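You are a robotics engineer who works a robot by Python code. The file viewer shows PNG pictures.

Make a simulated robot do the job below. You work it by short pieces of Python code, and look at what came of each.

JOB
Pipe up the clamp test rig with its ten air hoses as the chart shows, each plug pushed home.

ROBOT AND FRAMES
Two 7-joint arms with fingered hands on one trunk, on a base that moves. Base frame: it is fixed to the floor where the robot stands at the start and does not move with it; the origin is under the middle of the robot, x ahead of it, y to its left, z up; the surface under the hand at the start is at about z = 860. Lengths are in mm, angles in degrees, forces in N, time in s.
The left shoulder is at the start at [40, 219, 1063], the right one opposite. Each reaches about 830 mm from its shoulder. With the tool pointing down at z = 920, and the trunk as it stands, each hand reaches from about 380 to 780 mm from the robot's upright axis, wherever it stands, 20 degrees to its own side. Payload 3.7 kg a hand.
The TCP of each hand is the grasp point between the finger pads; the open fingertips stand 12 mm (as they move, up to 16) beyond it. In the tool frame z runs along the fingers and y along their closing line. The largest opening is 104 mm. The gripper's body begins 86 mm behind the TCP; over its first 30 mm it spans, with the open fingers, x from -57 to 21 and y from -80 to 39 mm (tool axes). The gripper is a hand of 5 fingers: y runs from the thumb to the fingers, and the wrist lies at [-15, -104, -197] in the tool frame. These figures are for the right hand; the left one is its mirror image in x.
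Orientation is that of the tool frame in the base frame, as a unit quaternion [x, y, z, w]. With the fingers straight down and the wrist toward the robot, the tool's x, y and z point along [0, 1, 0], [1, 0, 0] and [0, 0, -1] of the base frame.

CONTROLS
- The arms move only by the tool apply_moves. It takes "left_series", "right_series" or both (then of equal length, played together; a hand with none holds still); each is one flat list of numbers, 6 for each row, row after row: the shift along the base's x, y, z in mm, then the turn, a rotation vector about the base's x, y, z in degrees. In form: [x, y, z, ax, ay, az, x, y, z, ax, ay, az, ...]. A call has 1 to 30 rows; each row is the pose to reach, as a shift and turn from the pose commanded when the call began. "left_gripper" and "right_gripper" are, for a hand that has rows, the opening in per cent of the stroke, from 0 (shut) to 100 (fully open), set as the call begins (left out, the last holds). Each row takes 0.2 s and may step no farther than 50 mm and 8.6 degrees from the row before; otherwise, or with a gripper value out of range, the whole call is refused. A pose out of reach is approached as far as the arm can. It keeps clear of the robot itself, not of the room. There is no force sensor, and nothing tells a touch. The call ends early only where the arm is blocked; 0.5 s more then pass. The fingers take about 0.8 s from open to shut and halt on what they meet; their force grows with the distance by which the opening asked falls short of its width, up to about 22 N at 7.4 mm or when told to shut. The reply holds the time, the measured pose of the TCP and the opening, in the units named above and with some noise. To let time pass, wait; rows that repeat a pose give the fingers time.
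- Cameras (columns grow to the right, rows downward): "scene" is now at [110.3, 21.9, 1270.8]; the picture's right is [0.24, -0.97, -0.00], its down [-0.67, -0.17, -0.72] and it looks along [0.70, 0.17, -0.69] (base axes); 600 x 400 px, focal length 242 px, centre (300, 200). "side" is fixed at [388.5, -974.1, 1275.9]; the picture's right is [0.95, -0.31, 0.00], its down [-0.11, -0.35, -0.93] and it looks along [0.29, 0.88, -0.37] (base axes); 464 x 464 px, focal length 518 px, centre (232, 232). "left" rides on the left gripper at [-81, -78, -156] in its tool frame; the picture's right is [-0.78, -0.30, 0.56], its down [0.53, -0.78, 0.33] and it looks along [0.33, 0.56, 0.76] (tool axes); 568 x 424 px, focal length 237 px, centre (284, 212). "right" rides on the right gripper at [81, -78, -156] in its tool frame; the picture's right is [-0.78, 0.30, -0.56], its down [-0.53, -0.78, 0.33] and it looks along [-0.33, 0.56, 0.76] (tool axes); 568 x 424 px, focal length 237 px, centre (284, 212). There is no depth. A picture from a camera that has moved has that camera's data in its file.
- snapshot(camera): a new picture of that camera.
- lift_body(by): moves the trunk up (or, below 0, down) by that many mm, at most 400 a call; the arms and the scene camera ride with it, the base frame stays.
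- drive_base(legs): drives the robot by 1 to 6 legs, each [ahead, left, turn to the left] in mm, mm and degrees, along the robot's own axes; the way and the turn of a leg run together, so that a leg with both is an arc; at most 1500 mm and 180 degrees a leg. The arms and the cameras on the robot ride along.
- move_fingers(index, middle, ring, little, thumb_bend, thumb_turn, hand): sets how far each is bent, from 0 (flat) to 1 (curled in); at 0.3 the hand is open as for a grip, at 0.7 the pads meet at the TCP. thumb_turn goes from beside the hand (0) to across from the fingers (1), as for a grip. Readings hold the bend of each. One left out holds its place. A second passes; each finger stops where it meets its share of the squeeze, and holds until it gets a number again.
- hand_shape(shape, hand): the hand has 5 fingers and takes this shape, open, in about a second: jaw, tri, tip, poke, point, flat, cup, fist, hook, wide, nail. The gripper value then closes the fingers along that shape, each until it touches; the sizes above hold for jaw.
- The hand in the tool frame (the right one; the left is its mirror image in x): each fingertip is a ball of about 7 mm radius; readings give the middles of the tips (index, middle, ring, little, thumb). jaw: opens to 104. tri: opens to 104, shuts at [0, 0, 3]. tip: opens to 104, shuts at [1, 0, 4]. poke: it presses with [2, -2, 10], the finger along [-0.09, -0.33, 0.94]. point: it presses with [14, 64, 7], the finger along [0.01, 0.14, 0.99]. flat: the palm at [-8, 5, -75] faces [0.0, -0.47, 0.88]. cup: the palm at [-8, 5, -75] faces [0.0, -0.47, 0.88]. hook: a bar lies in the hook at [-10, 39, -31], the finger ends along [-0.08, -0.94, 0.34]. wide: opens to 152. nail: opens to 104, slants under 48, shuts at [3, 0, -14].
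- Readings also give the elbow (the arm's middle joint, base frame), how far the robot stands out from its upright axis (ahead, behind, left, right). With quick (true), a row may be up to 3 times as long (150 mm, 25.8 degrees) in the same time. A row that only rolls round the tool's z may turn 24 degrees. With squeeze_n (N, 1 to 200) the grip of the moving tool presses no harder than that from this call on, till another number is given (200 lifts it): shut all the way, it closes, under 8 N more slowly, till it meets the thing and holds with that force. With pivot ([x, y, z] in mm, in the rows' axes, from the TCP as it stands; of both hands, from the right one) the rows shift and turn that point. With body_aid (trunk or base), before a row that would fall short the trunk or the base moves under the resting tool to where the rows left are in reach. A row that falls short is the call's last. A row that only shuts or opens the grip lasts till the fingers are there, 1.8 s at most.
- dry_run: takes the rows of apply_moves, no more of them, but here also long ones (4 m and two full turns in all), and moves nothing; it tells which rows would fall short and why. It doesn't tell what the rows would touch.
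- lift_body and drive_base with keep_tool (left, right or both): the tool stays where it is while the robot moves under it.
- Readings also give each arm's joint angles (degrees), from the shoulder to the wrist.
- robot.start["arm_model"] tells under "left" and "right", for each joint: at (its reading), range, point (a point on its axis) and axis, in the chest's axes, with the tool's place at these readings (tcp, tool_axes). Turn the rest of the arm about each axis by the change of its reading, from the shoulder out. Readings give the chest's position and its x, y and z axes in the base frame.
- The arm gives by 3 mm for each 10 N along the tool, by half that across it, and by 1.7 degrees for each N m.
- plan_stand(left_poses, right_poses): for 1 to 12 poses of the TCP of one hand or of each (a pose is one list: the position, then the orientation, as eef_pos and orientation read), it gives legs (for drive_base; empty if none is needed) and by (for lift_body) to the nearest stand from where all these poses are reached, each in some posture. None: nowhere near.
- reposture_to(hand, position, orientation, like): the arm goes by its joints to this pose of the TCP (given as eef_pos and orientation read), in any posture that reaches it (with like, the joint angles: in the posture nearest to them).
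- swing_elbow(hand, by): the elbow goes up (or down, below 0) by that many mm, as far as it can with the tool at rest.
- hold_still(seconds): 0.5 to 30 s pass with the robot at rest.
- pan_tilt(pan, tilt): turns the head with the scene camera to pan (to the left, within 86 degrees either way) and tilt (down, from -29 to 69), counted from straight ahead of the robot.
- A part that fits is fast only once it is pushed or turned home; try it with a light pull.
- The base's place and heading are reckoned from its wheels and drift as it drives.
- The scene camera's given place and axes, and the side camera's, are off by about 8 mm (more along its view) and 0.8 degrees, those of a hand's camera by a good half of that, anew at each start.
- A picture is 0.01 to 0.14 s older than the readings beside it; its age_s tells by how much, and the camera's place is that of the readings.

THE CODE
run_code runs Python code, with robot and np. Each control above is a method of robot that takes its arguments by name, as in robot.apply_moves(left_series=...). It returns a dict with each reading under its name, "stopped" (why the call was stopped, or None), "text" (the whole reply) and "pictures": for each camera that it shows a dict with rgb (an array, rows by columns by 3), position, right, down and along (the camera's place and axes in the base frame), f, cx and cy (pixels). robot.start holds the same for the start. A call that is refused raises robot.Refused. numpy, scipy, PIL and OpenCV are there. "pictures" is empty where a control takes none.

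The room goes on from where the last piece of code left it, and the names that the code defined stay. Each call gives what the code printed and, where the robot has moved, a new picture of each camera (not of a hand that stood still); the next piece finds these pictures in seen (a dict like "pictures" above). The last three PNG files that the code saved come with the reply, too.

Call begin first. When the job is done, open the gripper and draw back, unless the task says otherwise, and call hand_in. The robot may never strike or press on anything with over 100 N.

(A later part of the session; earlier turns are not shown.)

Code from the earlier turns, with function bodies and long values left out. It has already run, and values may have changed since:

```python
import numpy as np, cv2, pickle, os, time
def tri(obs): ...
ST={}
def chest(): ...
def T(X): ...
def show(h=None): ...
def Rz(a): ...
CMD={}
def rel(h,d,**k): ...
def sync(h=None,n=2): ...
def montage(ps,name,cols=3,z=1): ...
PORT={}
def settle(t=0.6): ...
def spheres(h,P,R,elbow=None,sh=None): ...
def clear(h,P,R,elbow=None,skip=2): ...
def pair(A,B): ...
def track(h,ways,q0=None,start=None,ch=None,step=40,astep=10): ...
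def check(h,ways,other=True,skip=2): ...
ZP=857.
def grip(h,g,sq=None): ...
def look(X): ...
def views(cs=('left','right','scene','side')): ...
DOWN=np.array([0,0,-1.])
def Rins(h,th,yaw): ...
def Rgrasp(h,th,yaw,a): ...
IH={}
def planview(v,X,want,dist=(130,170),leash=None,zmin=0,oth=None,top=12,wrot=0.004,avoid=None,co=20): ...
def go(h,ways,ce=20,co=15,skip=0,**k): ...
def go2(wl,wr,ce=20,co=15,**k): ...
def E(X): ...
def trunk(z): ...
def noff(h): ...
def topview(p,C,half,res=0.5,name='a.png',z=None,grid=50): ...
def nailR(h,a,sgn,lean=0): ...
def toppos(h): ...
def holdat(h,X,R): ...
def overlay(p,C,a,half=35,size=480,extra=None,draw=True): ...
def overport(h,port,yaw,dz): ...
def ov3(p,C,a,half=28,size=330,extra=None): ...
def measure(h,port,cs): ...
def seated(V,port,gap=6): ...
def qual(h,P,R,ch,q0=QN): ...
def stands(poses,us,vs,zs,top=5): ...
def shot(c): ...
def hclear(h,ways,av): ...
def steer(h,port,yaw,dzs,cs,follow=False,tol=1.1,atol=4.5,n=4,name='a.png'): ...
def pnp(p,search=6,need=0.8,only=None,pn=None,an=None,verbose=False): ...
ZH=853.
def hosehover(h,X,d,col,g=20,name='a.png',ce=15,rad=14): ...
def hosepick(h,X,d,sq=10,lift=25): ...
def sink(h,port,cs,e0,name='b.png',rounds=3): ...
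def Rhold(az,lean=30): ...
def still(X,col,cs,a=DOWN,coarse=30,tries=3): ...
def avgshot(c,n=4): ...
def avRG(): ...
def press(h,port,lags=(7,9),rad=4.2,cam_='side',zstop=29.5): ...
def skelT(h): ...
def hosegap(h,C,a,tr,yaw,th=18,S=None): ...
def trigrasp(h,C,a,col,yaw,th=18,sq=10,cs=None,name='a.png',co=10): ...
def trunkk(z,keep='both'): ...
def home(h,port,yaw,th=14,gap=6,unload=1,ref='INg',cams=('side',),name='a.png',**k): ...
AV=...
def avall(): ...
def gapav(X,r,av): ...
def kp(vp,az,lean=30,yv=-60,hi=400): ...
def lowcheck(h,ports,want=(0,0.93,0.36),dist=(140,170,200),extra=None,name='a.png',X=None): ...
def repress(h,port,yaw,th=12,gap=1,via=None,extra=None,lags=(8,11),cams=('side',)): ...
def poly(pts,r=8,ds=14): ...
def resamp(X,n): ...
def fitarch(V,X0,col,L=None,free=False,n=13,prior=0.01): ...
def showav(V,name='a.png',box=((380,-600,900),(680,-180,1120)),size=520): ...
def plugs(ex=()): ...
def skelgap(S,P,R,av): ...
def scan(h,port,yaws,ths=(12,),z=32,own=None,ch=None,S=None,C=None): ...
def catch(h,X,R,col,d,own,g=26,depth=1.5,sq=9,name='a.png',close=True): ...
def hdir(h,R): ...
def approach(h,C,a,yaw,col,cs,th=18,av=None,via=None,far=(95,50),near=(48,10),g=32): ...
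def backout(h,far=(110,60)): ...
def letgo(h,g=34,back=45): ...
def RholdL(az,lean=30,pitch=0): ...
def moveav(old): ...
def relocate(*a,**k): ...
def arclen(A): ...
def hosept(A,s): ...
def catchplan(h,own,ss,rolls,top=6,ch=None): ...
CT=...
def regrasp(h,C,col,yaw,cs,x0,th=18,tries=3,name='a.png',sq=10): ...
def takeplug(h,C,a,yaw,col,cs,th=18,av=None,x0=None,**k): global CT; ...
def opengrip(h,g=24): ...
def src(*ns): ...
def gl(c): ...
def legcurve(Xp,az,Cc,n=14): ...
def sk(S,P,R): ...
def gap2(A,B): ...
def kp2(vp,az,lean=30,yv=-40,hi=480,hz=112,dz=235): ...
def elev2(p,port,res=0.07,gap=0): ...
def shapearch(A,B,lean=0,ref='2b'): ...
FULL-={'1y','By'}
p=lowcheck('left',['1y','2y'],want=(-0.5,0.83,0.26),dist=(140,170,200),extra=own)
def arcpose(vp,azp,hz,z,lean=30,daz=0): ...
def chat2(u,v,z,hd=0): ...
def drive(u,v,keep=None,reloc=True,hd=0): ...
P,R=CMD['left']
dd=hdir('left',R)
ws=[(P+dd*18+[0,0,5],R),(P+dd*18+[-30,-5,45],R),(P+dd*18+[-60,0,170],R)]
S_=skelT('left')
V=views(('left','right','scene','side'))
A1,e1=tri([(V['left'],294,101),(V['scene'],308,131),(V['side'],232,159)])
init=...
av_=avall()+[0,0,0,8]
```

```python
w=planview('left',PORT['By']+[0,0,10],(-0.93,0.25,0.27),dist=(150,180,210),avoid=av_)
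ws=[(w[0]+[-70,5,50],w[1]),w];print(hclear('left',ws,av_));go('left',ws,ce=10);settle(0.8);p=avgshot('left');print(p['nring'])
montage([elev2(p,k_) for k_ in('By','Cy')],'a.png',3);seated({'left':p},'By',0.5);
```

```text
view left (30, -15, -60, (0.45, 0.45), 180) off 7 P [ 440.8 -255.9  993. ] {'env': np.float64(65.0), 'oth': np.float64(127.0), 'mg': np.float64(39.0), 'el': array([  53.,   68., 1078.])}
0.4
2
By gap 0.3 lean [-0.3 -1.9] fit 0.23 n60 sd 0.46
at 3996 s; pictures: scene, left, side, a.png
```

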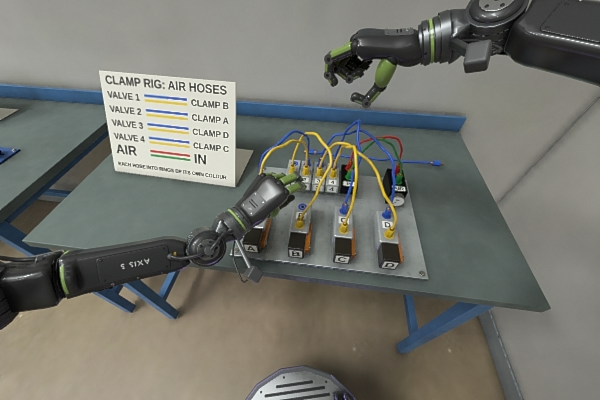

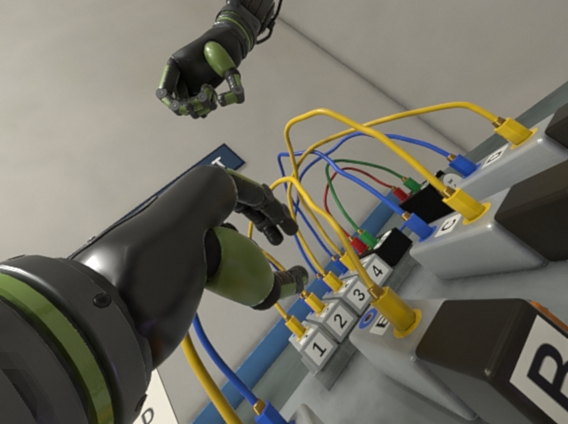

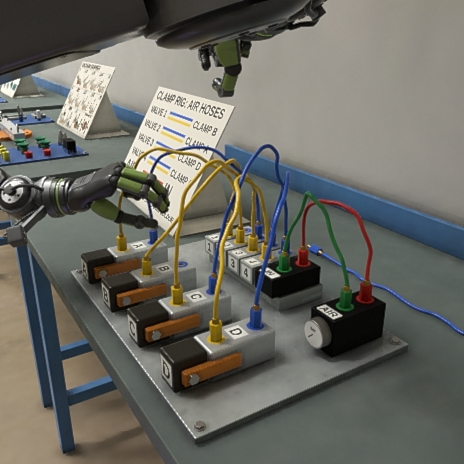

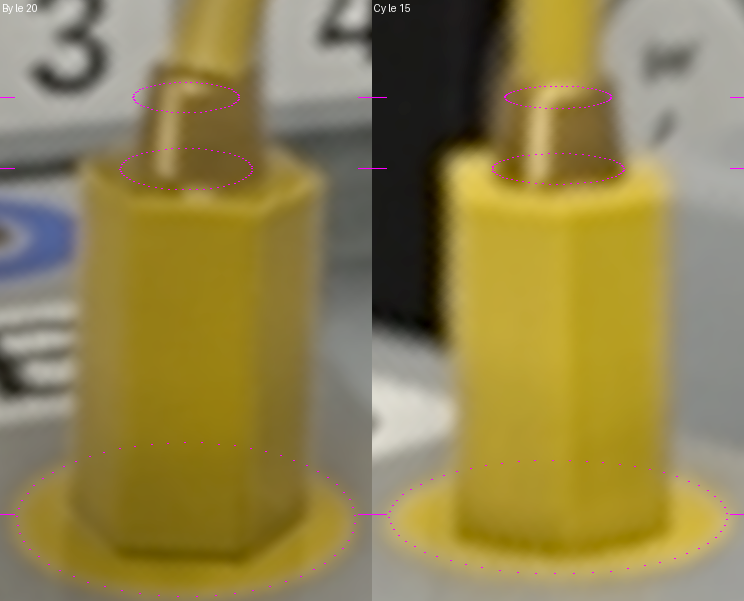

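```python
P,R=CMD['left'];ws=[(P+[-80,5,55],R),(P+[-90,60,220],Rins('left',18,0)),(E([400,-100,1310]),Rins('left',18,-25))];print(hclear('left',ws,av_));go('left',ws,ce=10)
go('right',[(E([480,-540,1280]),Rz(6)@nailR('right',[0,1,0],1))],grip=15)
drive(150,-470);trunk(1200)
look([850,-450,860]);settle(0.5);p=pnp(shot('right'),4);print(p['nring']);im1=topview(p,[850,-480],(330,170),res=0.6,z=855,name='a.png');show('right');show('left')
d0=np.array([-0.11,0.994,0])
for X_,d_ in(([787,-390],d0),([803,-540],d0),([808,-580],d0),([846,-442],[-0.35,0.93,0]),([880,-462],d0)):
    R=nailR('right',d_,1);Pp=np.array([X_[0],X_[1],ZP])-R@noff('right');print(X_,hclear('right',[(Pp+[0,0,200],R),(Pp,R)],avall()),track('right',[(Pp+[0,0,200],R),(Pp,R)])[-1][2:])
```

```text
8.2
rig at [-7.44, 80.72, 0.0, 6.54] marks 8 rms 0.06 base [ 150.7 -475.3    0. ]
1
right T [ 679.7 -658.9 1262.7] z [0.0, 0.0, -1.0] y [0.99, -0.14, 0.0] open 15.1 q [148.9, 49.2, -119.4, 100.0, 96.4, -82.8, 58.9] elb [ 386.1 -872.4 1390.4]
left T [ 657.8 -210.8 1289.8] z [-0.2, -0.24, -0.95] y [0.78, -0.63, 0.0] open 25.7 q [124.4, 40.2, -97.1, 65.3, 133.7, -82.4, -8.6] elb [ 367.6  -13.7 1350.1]
[787, -390] -22.0 (array([  91.9,    3. , -130.6,   64.8,   64.7,  -42.2,   87.4]), np.float64(0.02782864235465645), array([ 552. , -623.4, 1201.6]))
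[803, -540] 22.2 (array([  93.6,   25.5, -130. ,   77.1,   56.2,  -36.3,   81.8]), np.float64(0.017319626260513987), array([ 542.6, -747. , 1209.7]))
[808, -580] 23.3 (array([  93.6,   30.7, -129.9,   77.5,   56.6,  -33.8,   77.2]), np.float64(0.015935975519618263), array([ 533.6, -774.3, 1208.9]))
[846, -442] 30.9 (array([  86.1,   10. , -123.3,   50.4,   82.2,  -30.1,   43.4]), np.float64(0.00572175151538728), array([ 552.7, -660.9, 1172. ]))
[880, -462] 38.1 (array([  83.3,    4.5, -123.6,   36.4,   84.5,  -35.4,   49.4]), np.float64(0.012831503683446382), array([ 549.2, -631. , 1156.4]))
at 4012 s; pictures: scene, right, left, side, a.png
```

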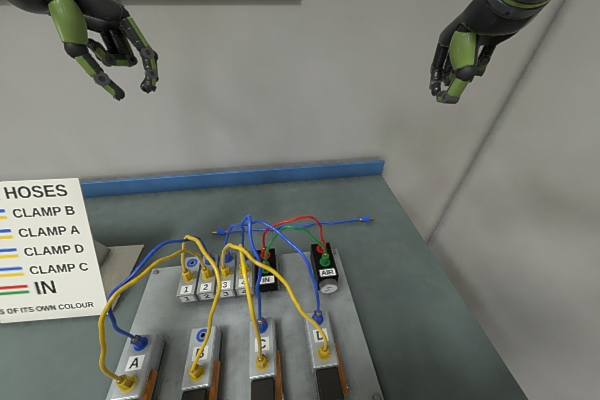

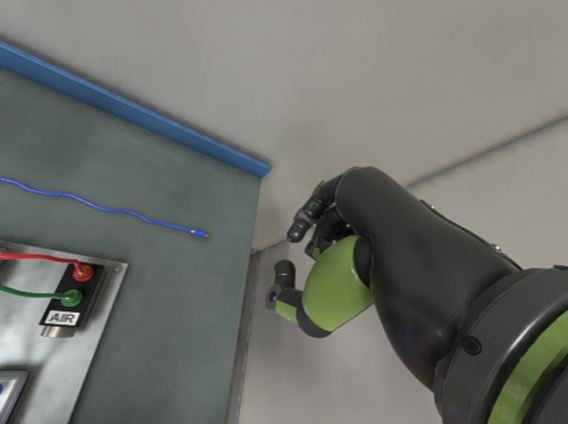

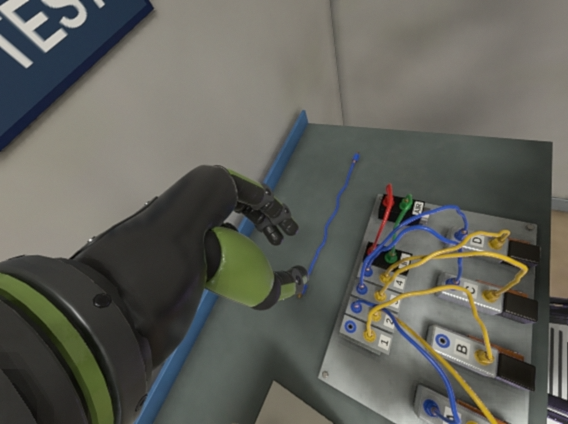

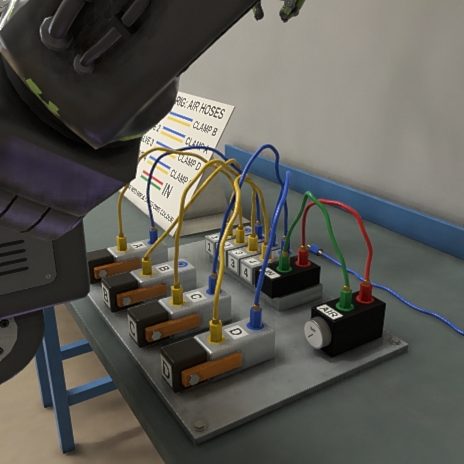

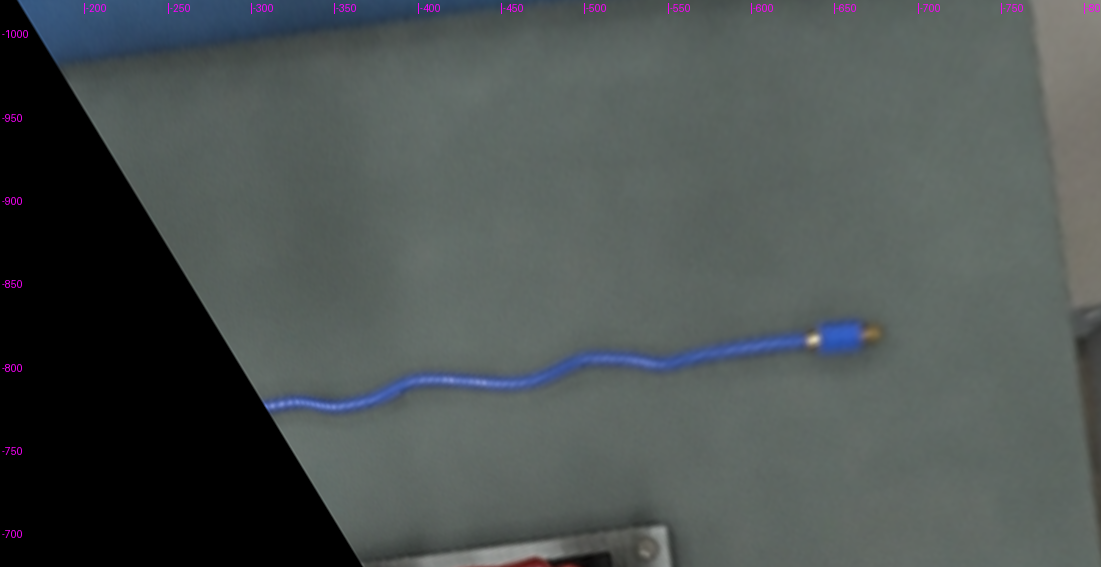

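```python
X=np.array([806,-568,ZH]);R=nailR('right',d0,1);Pp=np.array([X[0],X[1],ZP])-R@noff('right')
ws=[(Pp+[0,-10,230],R),(Pp+[0,-15,90],R)];print(hclear('right',ws,avall()));check('right',ws)
go('right',ws,grip=15)
X,d=hosehover('right',X,d0,'b',g=15);show('right')
R=nailR('right',(d+d0)/2,1);Pp=np.array([X[0],X[1],ZP])-R@noff('right');c_=hclear('right',[(Pp,R)],avall());print(c_);assert c_>5
hosepick('right',X,(d+d0)/2,sq=9,lift=30)
```

```text
66.3
right ikerr 0.0 env (92.7, 'table', 2) other (253.8, (17, 2)) q [ 105.1   34.7 -128.9   85.1   67.5  -40.    68.5] elb [ 518.8 -795.4 1262.5]
hose [ 807.3 -567.9  853. ] [-0.23, 0.97, 0.0] peak 88 n 57
right T [ 810.1 -589.8  895. ] z [0.0, 0.0, -1.0] y [0.99, 0.11, 0.0] open 15.1 q [96.0, 36.9, -121.4, 82.7, 60.3, -41.0, 67.9] elb [ 517.5 -806.4 1223.8]
17.4
down -2 [1.2 0.6 0. ]
open 0.0 [  6.6   3.3 -13.7] [  2.3 -12.8 -15.5] gap 16.1
at 4026 s; pictures: scene, right, side, a.png
```

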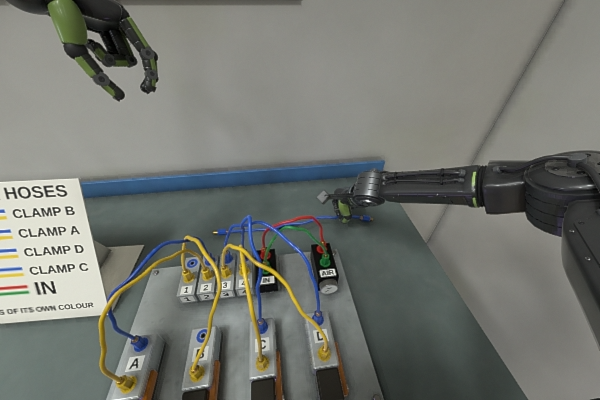

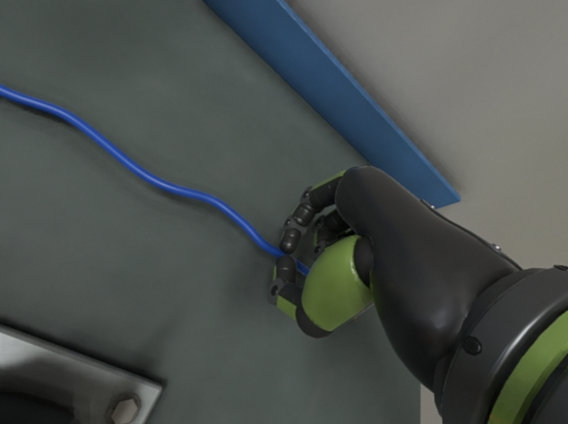

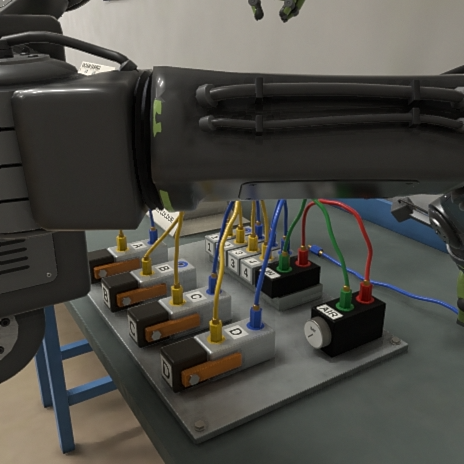

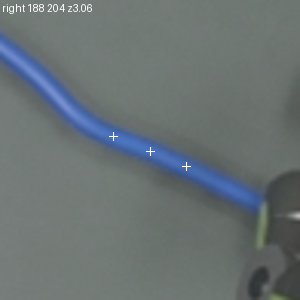

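```python
P,R=CMD['right'];R2=Rz(10)@R;X2=np.array([908,-622,0.]);P2=np.r_[X2[:2]-(R2@noff('right'))[:2],P[2]]
ws=[((P+P2)/2+[0,-8,10],Rz(5)@R),(P2,R2),(P2-[0,0,25],R2)];tr=check('right',ws);print(hclear('right',ws,avall()))
go('right',ws,ce=3,skip=2,step=10);settle(0.5);grip('right',15);settle(0.5)
go('right',[(P2+[0,0,15],R2),(P2+[-40,110,150],R2)],ce=3,skip=2,step=15);settle(0.5)
p=pnp(shot('right'),4);im1=topview(p,[850,-480],(330,170),res=0.6,z=855,name='a.png')
```

```text
right ikerr 0.0 env (6.9, 'table', 2) other (358.2, (17, 0)) q [  77.7   20.9 -104.4   27.8  107.9  -34.4  -10.3] elb [ 541.1 -719.1 1135.4]
46.5
at 4037 s; pictures: scene, right, side, a.png
```

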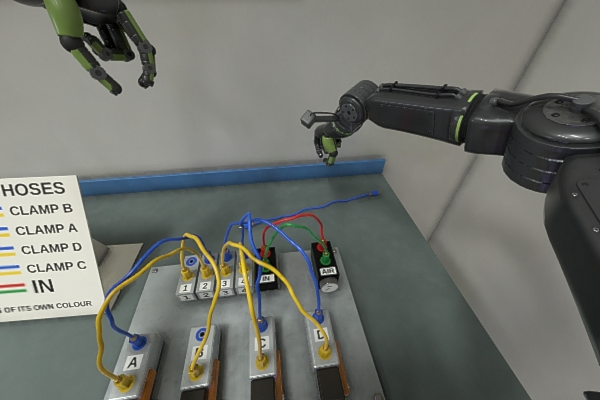

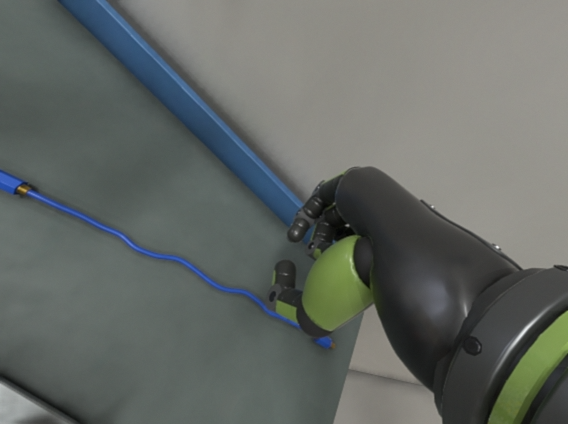

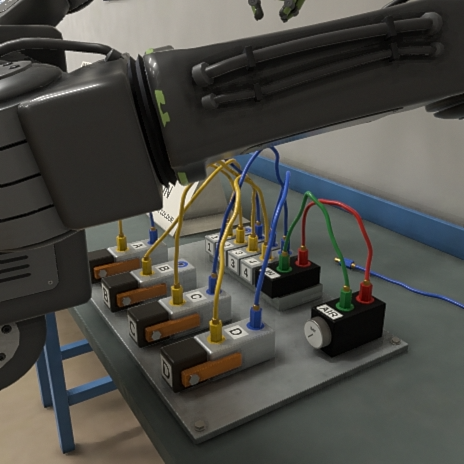

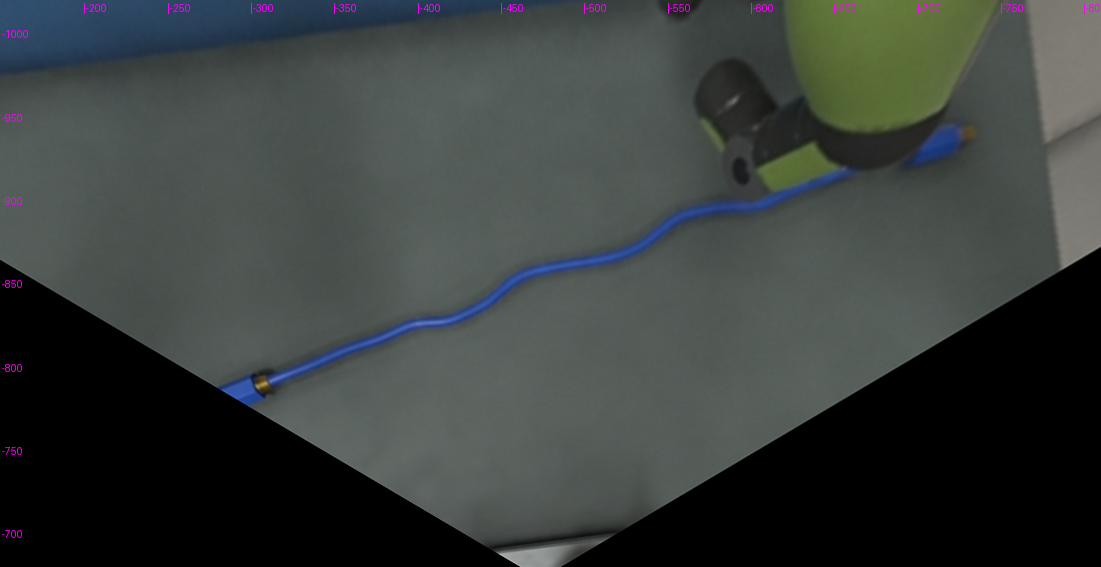

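```python
d0=np.array([-0.35,0.937,0]);X=np.array([843,-445,ZH]);dm=np.array([-0.45,0.893,0]);R=nailR('right',dm,1);Pp=np.array([X[0],X[1],ZP])-R@noff('right')
ws=[(Pp+[0,-15,110],R)];print(hclear('right',ws+[(Pp,R)],avall()));check('right',ws+[(Pp,R)])
go('right',ws,grip=15)
X,d=hosehover('right',X,dm,'b',g=15);show('right')
R=nailR('right',(d+d0)/2,1);Pp=np.array([X[0],X[1],ZP])-R@noff('right');c_=hclear('right',[(Pp,R)],avall());print(c_);assert c_>5
hosepick('right',X,(d+d0)/2,sq=9,lift=30)
```

```text
38.1
right ikerr 0.0 env (2.7, 'table', 2) other (235.5, (17, 0)) q [  85.4   13.  -118.6   51.9   85.1  -29.8   31.5] elb [ 552.2 -675.7 1163.2]
hose [ 843.8 -444.6  853. ] [-0.61, 0.79, 0.0] peak 102 n 57
right T [ 853.4 -463.2  894.5] z [0.0, -0.0, -1.0] y [0.89, 0.45, 0.0] open 16.0 q [89.8, 17.5, -114.8, 56.9, 85.5, -34.7, 29.2] elb [ 554.3 -699.8 1190.7]
41.5
down -2 [-0.1  2.   0.2]
open 0.0 [  4.3   3.1 -13.2] [  1.5 -13.  -15.4] gap 16.1
at 4047 s; pictures: scene, right, side, a.png
```

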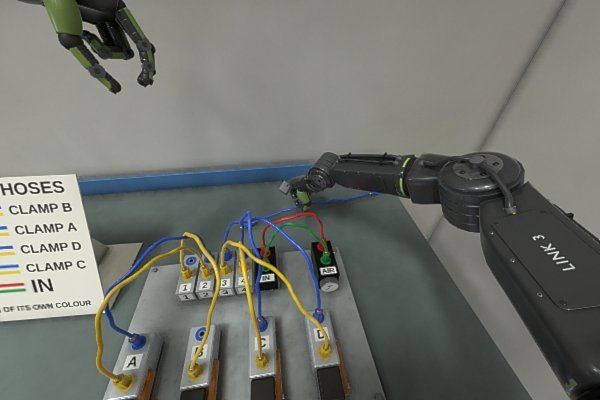

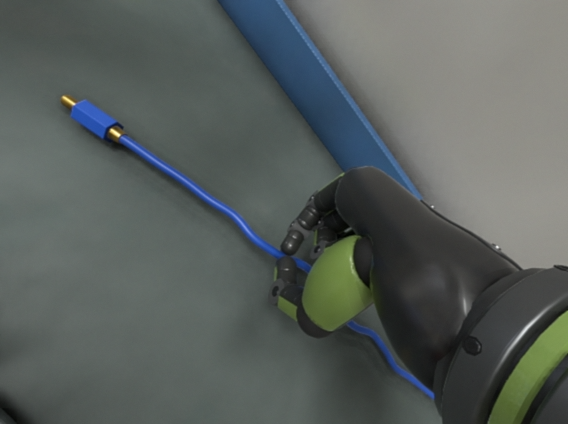

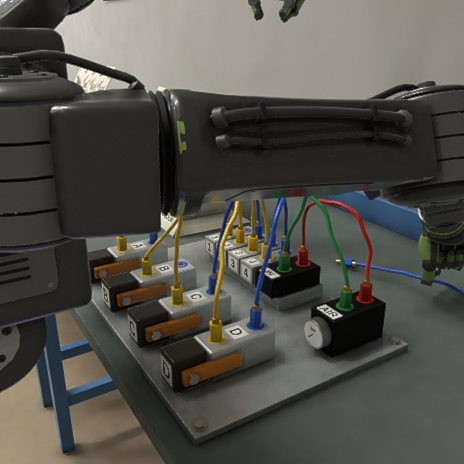

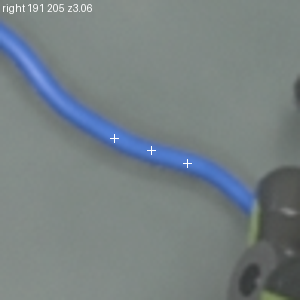

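```python
P,R=CMD['right'];ws=[(P+[0,-5,120],R),(P+[-5,-15,300],R)];check('right',ws)
go('right',ws,step=14,ce=5,skip=2);settle(0.5);trunk(1232);t_=np.array(ST['right_fingertips']);print('gap',t_[0,1]-t_[4,1]);show('right')
o=stands(kp2('1b',12,30,yv=-40),[60,100,140],[-400,-360,-320,-280,-240],[1230],top=6)
```

```text
right ikerr 0.0 env (62.1, 'table', 2) other (166.1, (17, 3)) q [ 114.1   17.3 -104.    53.   103.6  -62.6   14.2] elb [ 528.6 -702.3 1317.6]
gap 16.6
right T [ 838.5 -459.8 1204.8] z [0.0, -0.01, -1.0] y [0.87, 0.49, -0.0] open 0.0 q [114.9, 17.9, -104.7, 54.4, 103.8, -62.5, 14.7] elb [ 525.2 -704.9 1357. ]
(35, 140, -360, 1230, [38, 41, 35, 45, 49])
(33, 140, -320, 1230, [42, 39, 33, 46, 50])
(32, 140, -400, 1230, [32, 42, 38, 42, 50])
(32, 140, -280, 1230, [39, 37, 32, 47, 52])
(31, 100, -280, 1230, [37, 45, 41, 31, 49])
(31, 140, -240, 1230, [36, 36, 31, 46, 48])
at 4056 s; pictures: scene, right, left, side
```

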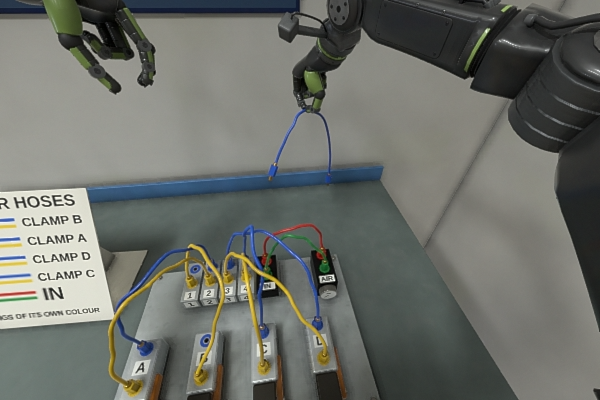

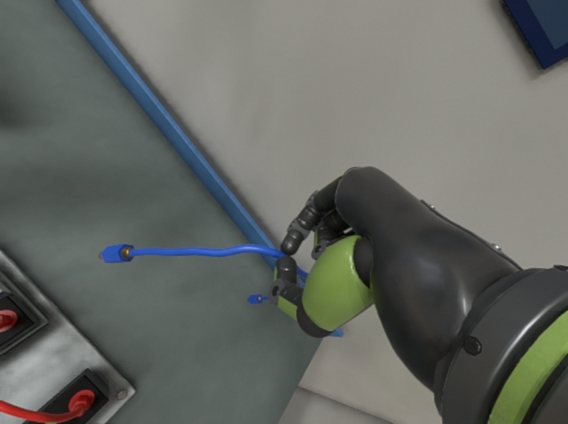

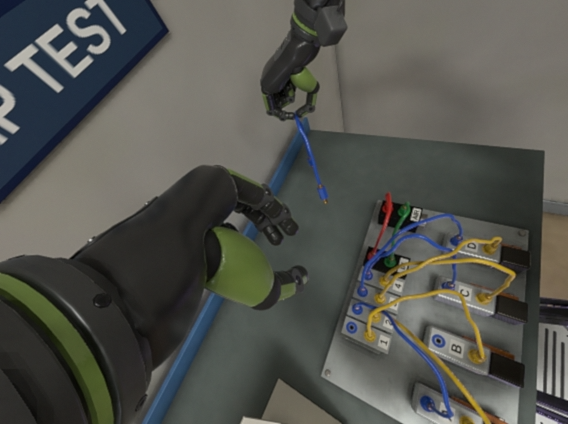

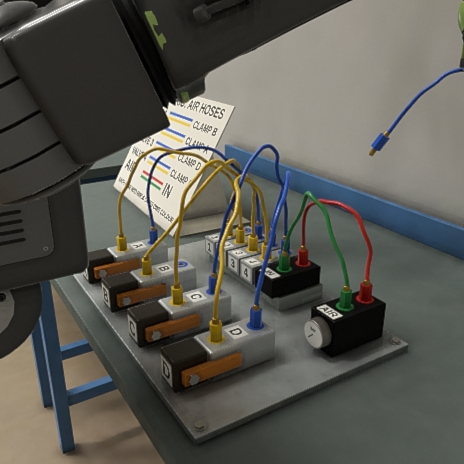

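```python
az=14;port='1b';yaw=-40
go('left',[([660,-110,1300],Rins('left',18,-40))])
ws=[holdat('right',[790,-470,1340],Rhold(-45,10)),holdat('right',[700,-490,1405],Rhold(-20,25))];check('right',ws);go('right',ws,step=25,astep=6)
drive(130,-330)
Xh=PORT[port]+[14,25,0]+Rz(az+5)@[-108,0,0];Xh[2]=1400
ws=[holdat('right',Xh,Rhold(az,30))];check('right',ws);go('right',ws,step=25,astep=6);settle(4);sync(n=1)
show('right');show('left');t_=np.array(ST['right_fingertips']);print('gap',t_[0,1]-t_[4,1])
Xp=toppos('right');print(Xp)
Cr,ar,V=still(Xp+Rz(az+5)@[105,0,0]+[0,0,-233],'b',('left','right','side'),DOWN,50)
ims=[ov3(p,Cr,ar,35,220) for p in V.values()]
Cf,af,V=still(Xp+Rz(az+5)@[-110,0,0]+[0,0,-110],'b',('right','scene'),DOWN,50)
ims+=[ov3(p,Cf,af,35,220) for p in V.values()];montage(ims,'a.png',5)
print('rel rear',Cr-Xp,'front',Cf-Xp)
```

```text
right ikerr 0.0 env (176.2, 'wall', 11) other (279.7, (17, 3)) q [119.1  39.8 -79.   73.1 127.3 -65.7 -20.5] elb [ 480.8 -819.6 1358.5]
rig at [-8.89, 82.16, 0.0, 6.73] marks 9 rms 0.07 base [ 125.7 -328.3    0. ]
right ikerr 0.0 env (341.5, 'wall', 10) other (219.8, (10, 4)) q [110.5  24.9 -67.7  78.2 140.3 -65.4 -32.1] elb [ 486.6 -597.1 1342.5]
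right T [ 535.1 -198.9 1387.6] z [-0.12, 0.48, -0.87] y [-0.21, 0.84, 0.5] open 0.0 q [110.4, 25.1, -67.2, 78.3, 139.8, -65.7, -31.9] elb [ 480.8 -599.4 1341.9]
left T [ 620.1   38.2 1299.6] z [-0.2, -0.24, -0.95] y [0.77, -0.64, -0.01] open 25.7 q [121.5, 44.2, -96.7, 52.8, 133.1, -92.2, -23.0] elb [ 319.4  150.3 1357.3]
gap 14.4
[ 534.5 -209.8 1397.5]
plug [ 629.5 -163.8 1159.6] axis [-0.03, -0.06, -1.0] fit 0.40 n213/20 ['left', 'right', 'side']
plug [ 438.1 -260.9 1285.1] axis [0.02, -0.14, -0.99] fit 0.55 n131/148 ['right', 'scene']
rel rear [  95.    46.  -237.9] front [ -96.4  -51.1 -112.3]
at 4079 s; pictures: scene, right, left, side, a.png
```

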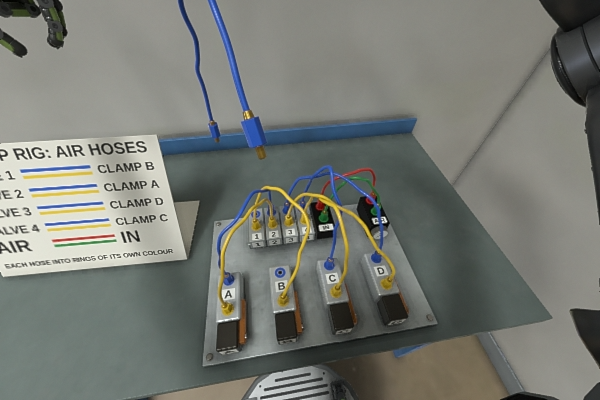

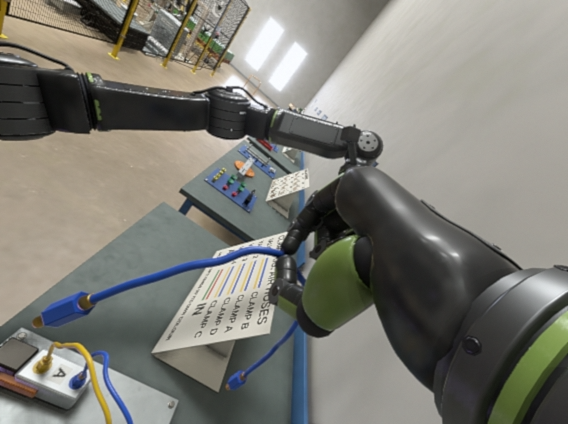

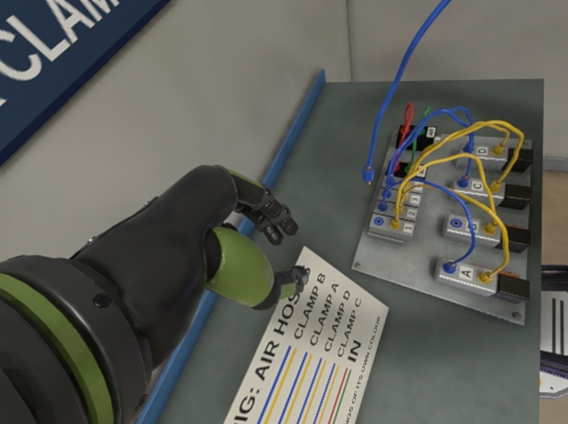

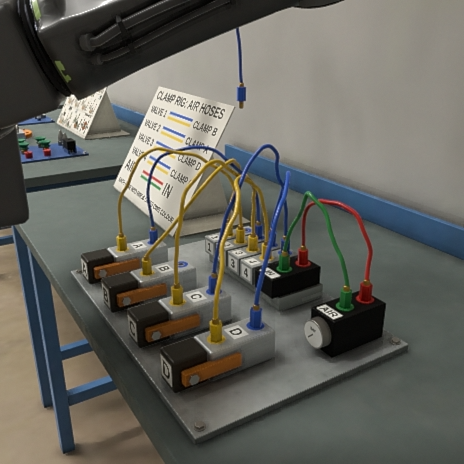

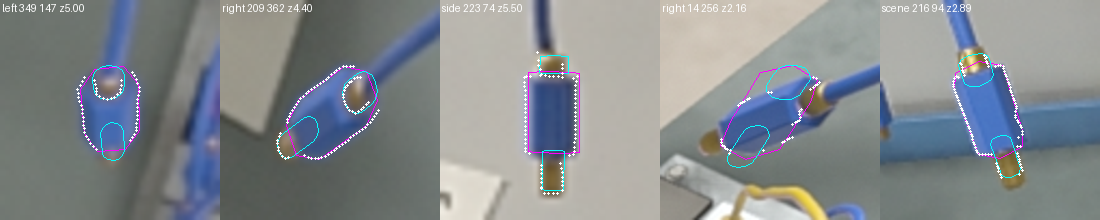

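```python
tgt=PORT[port]+[14,14,54]
for yw in(-45,-38,-30):
    Rl=Rgrasp('left',18,yw,DOWN);o=[]
    for off in((0,0),(26,2),(40,15),(50,60),(50,150)):
        P_=tgt-Rl@CT+hdir('left',Rl)*off[0]+[0,0,off[1]];o.append((clear('left',P_,Rl,qual('left',P_,Rl,chest())[2])[:2],round(skelgap(skelT('left'),P_,Rl,avall()))))
    print(yw,o,pair(spheres('left',tgt-Rl@CT,Rl),spheres('right',CMD['right'][0]+tgt-Cr,CMD['right'][1])))
P,R=CMD['right'];dl=tgt-Cr
ws=[(P+[dl[0],dl[1],-20],R),(P+dl,R)];check('right',ws);print(hclear('right',ws,avall()))
go('right',ws,step=12);settle(1)
print('elbow',T(ST['right_elbow']));look(PORT[port]);settle(2.5);sync(n=1)
cs=('left','scene','side','right')
C,a,V=still(tgt,'b',cs,ar,25);montage([ov3(p,C,a,35,220) for p in V.values()],'a.png',4);print(C-PORT[port]);show('right')
```

```text
-45 [((33.8, 'chart'), 31), ((13.3, 'chart'), 54), ((9.7, 'chart'), 67), ((29.0, 'chart'), 87), ((94.3, 'chart'), 129)] (43.1, (17, 0))
-38 [((46.9, 'chart'), 29), ((28.0, 'chart'), 55), ((24.2, 'chart'), 68), ((36.3, 'chart'), 88), ((87.8, 'chart'), 130)] (34.1, (17, 0))
-30 [((62.4, 'chart'), 26), ((41.9, 'chart'), 52), ((35.4, 'chart'), 67), ((43.0, 'chart'), 89), ((76.6, 'chart'), 128)] (24.7, (17, 0))
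right ikerr 0.0 env (253.9, 'chart', 10) other (223.5, (10, 3)) q [ 89.   36.6 -72.7  99.1 132.6 -51.6 -43.1] elb [ 484.9 -654.  1234.1]
95.5
elbow [ 483.1 -659.3 1236.2]
plug [ 631.8 -174.3  971. ] axis [-0.02, -0.02, -1.0] fit 0.53 n199/22 ['left', 'scene', 'side', 'right']
[11.2 22.  54.2]
right T [ 536.6 -216.5 1199.2] z [-0.12, 0.48, -0.87] y [-0.21, 0.84, 0.5] open 0.0 q [89.6, 37.1, -72.9, 100.5, 132.5, -50.9, -42.1] elb [ 481.  -657.2 1234.1]
at 4088 s; pictures: scene, right, side, a.png
```

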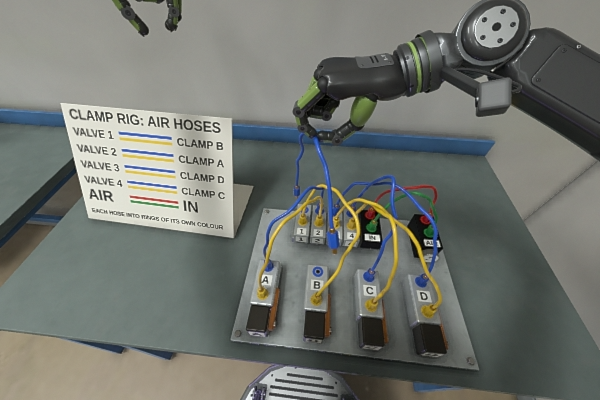

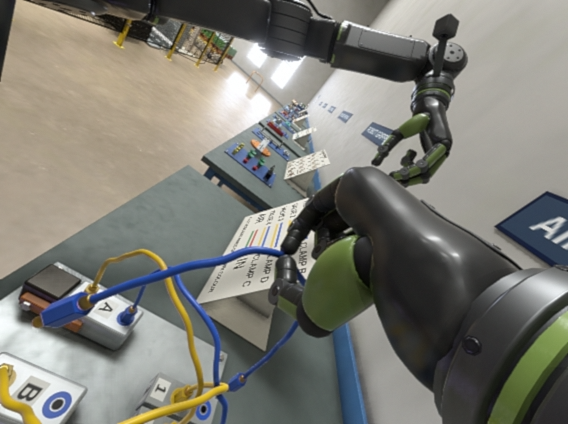

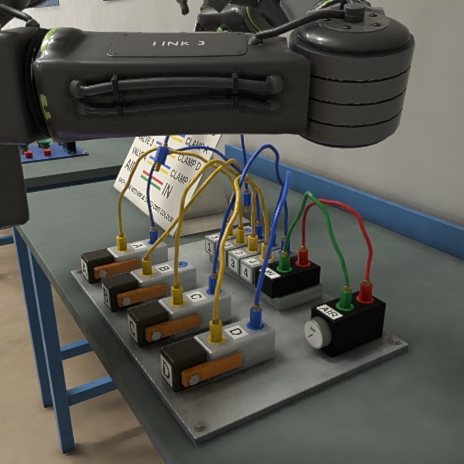

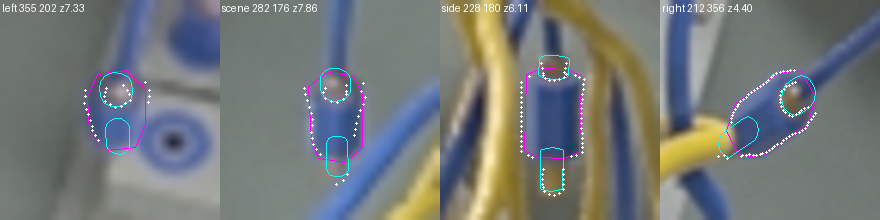

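```python
rel('right',[2,-7,0],step=4);settle(2);C=C+[2,-7,0];yaw=-37
Rg=Rgrasp('left',18,yaw,a)
C,a=takeplug('left',C,a,yaw,'b',cs,av=avall(),via=[(C-Rg@CT+hdir('left',Rg)*55+[0,0,200],Rg)],far=(50,60),near=(38,15))
print(ST['left_fingertips'],IH['left'])
```

```text
hose clearance 67.5 pair at grasp (41.2, (17, 0))
plug [ 633.8 -183.4  972.6] axis [-0.01, 0.01, -1.0] fit 0.39 n224/61 ['left', 'scene', 'side', 'right']
left c [-2.8 -1.4  3.7] th 17.9 ph 0.1 open 32.9 tips y [ 23.8  24.6 -24.7] rings [5, 7, 4, 3] fit 0.38 n220 sd [0.5 0.4]
left c [0.8 1.  5. ] th 18.4 ph -0.5 open 32.9 tips y [ 23.8  24.6 -24.7] rings [5, 7, 4, 3] fit 0.41 n215 sd [0.5 0.4]
left c [1.1 0.1 4.8] th 18.1 ph -2.5 open 9.3 tips y [ 10.3  11.2 -12.5] rings [5, 7, 4, 4] fit 0.31 n129 sd [0.7 0.6]
[[-9.2, 10.3, 4.6], [9.0, 11.2, 4.1], [25.5, -6.6, -65.8], [36.8, -5.6, -70.4], [-0.2, -12.5, 2.7]] (array([1.1, 0.1, 4.8]), array([ 0.3, -0. ,  0.9]))
at 4103 s; pictures: scene, right, left, side, b.png
```

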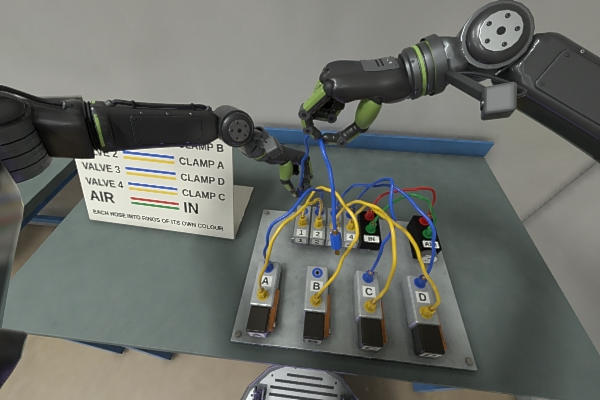

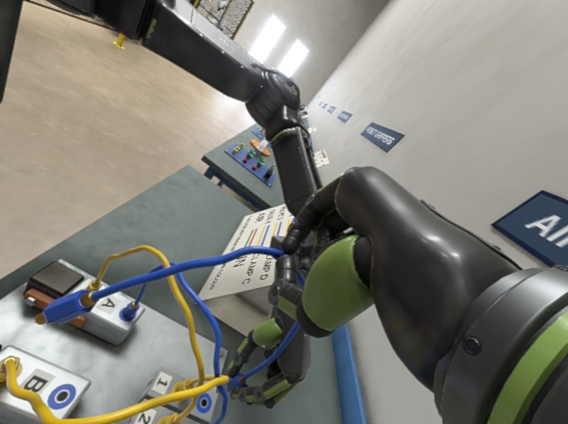

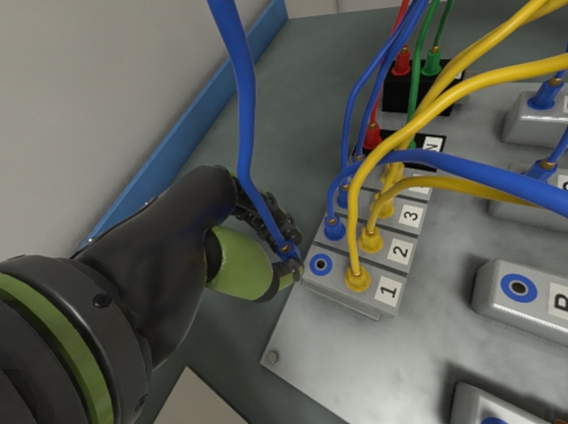

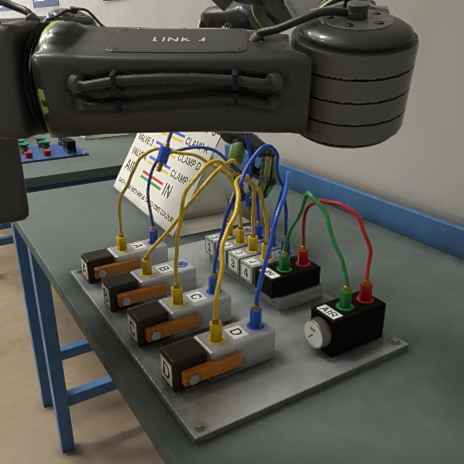

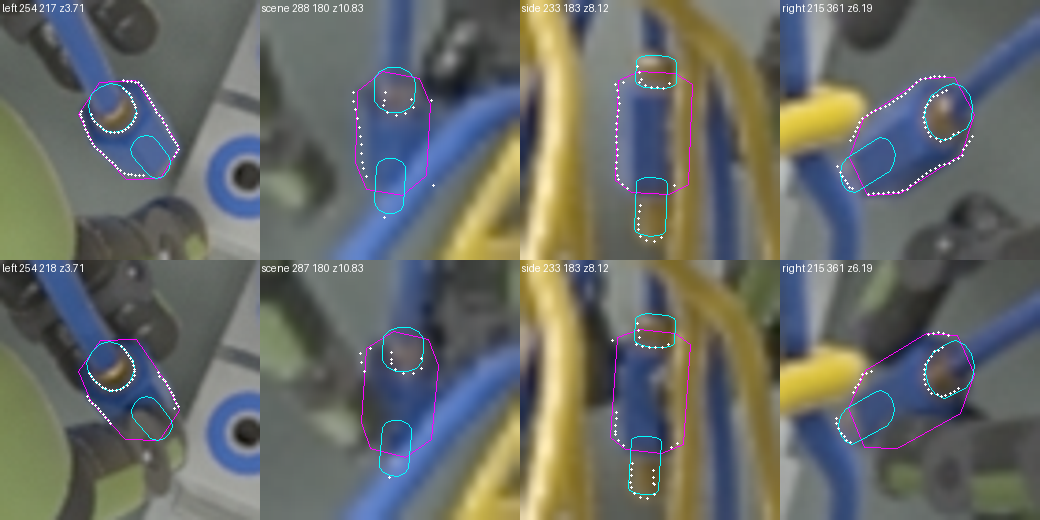

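```python
IH0=(IH['left'][0].copy(),IH['left'][1].copy());yaw=-40
Xn=PORT[port]+[-72,-32,252]
w_=overport('left',port,yaw,13);print(round(skelgap(skelT('left'),*w_,avall())))
go2([w_],[holdat('right',Xn+[0,0,14],CMD['right'][1])],ce=5,co=8,step=10,astep=4);settle(0.8)
go('right',[holdat('right',Xn+[0,0,2],CMD['right'][1])],step=10,co=8);settle(0.8)
e,tl,V,im=measure('left',port,cs);montage(im+[overlay(p,PORT[port]+[0,0,25],None,28,260,[PORT[port]]) for p in V.values()],'a.png',4)
```

```text
10
tip-port [ 2.   0.  10.2] tilt 0.7 c [1.8 0.3 6. ] th 18 ph -2 fit 0.38 n116 lag [ 1.2  0.2 -1.4] [6, 9, 4, 2]
at 4108 s; pictures: scene, right, left, side, a.png
```

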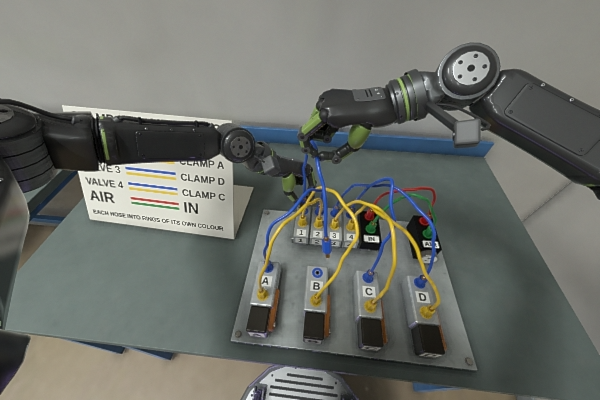

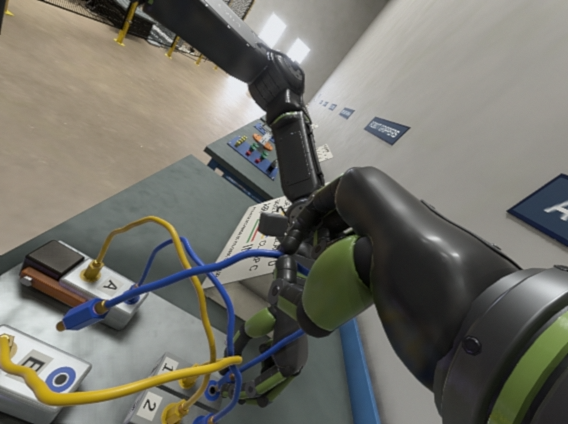

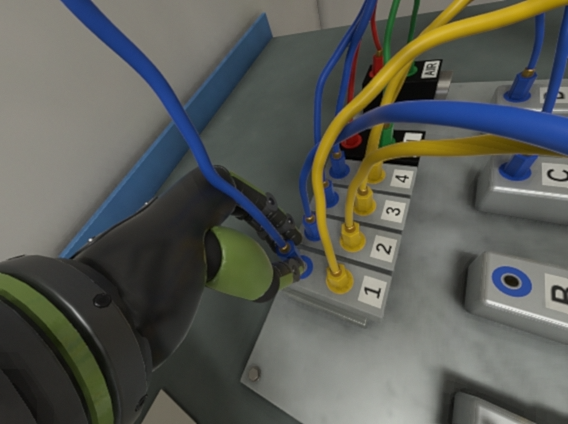

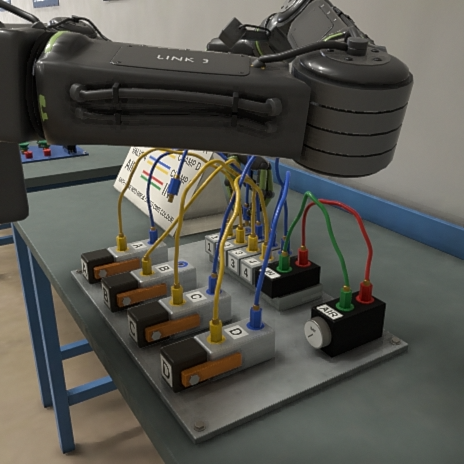

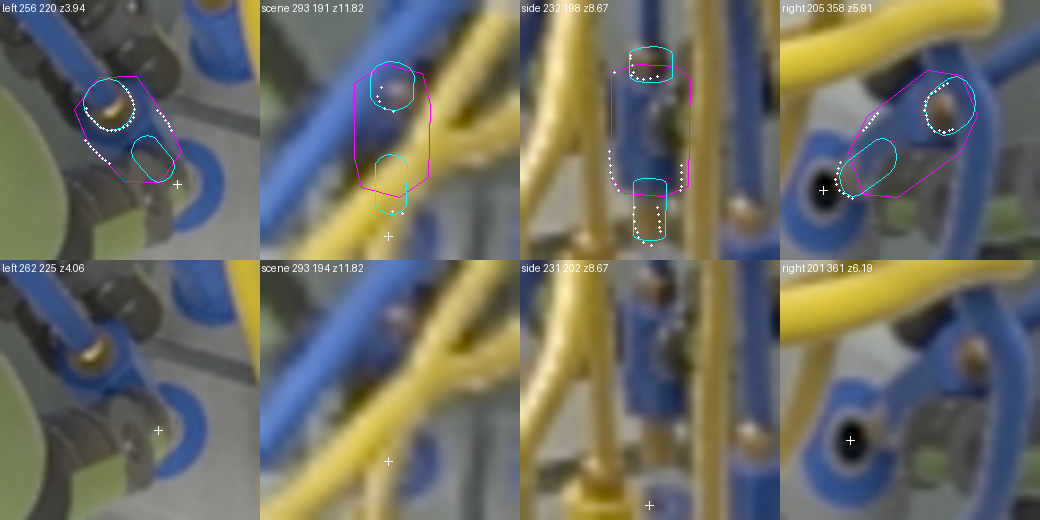

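```python
cs=('left','side','right')
e,V=steer('left',port,yaw,[3],cs)
assert np.linalg.norm(e[:2])<2
rel('right',[0,0,-5],step=4)
e=sink('left',port,cs,e);print(ST['left_fingertips'])
```

```text
tip-port [ 2.  -0.6 10.1] tilt 2.1 c [1.7 0.2 6.2] th 17 ph -1 fit 0.33 n114 lag [ 1.2  0.2 -1.4] [6, 4, 2]
tip-port [1.2 0.3 3.3] tilt 3.1 c [ 0.1 -0.6  4.6] th 18 ph 2 fit 0.21 n93 lag [ 1.7  1.3 -2.9] [6, 4, 2]
tip-port [ 0.8 -1.5  3.4] tilt 3.9 c [1.8 0.  5.3] th 18 ph 3 fit 0.20 n95 lag [ 1.7  1.1 -1.9] [6, 4, 2]
tip-port [-0.4 -3.3  2.4] tilt 6.5 c [ 1.8 -0.5  4.6] th 13 ph 4 fit 0.42 n100 lag [-0.4 -1.2 -3.8] [6, 4, 2]
tip-port [-1.2  0.8  3.3] tilt 2.1 c [1.5 0.1 4.9] th 16 ph 1 fit 0.31 n89 lag [ 0.6  0.1 -2.7] [6, 4, 2]
=> e [-1.   0.6  3.3] tilt 3.8
[ 1.1 -1.2 -1.1] lag 2.9 | [ 1.2 -0.3 -2.5] lag 3.7 | [-0.2  1.8 -2.7] lag 4.7
tip-port [ 2.3 -0.2 -2.7] tilt 7.3 c [1.5 1.4 4.9] th 16 ph 6 fit 0.51 n59 lag [ 2.5 -0.7  1.5] [5, 4, 0]
[[-9.0, 8.6, 4.3], [8.8, 11.5, 3.8], [24.9, -4.6, -66.4], [36.8, -5.4, -71.0], [-0.8, -11.9, 3.6]]
at 4131 s; pictures: scene, right, left, side, a.png, b.png
```

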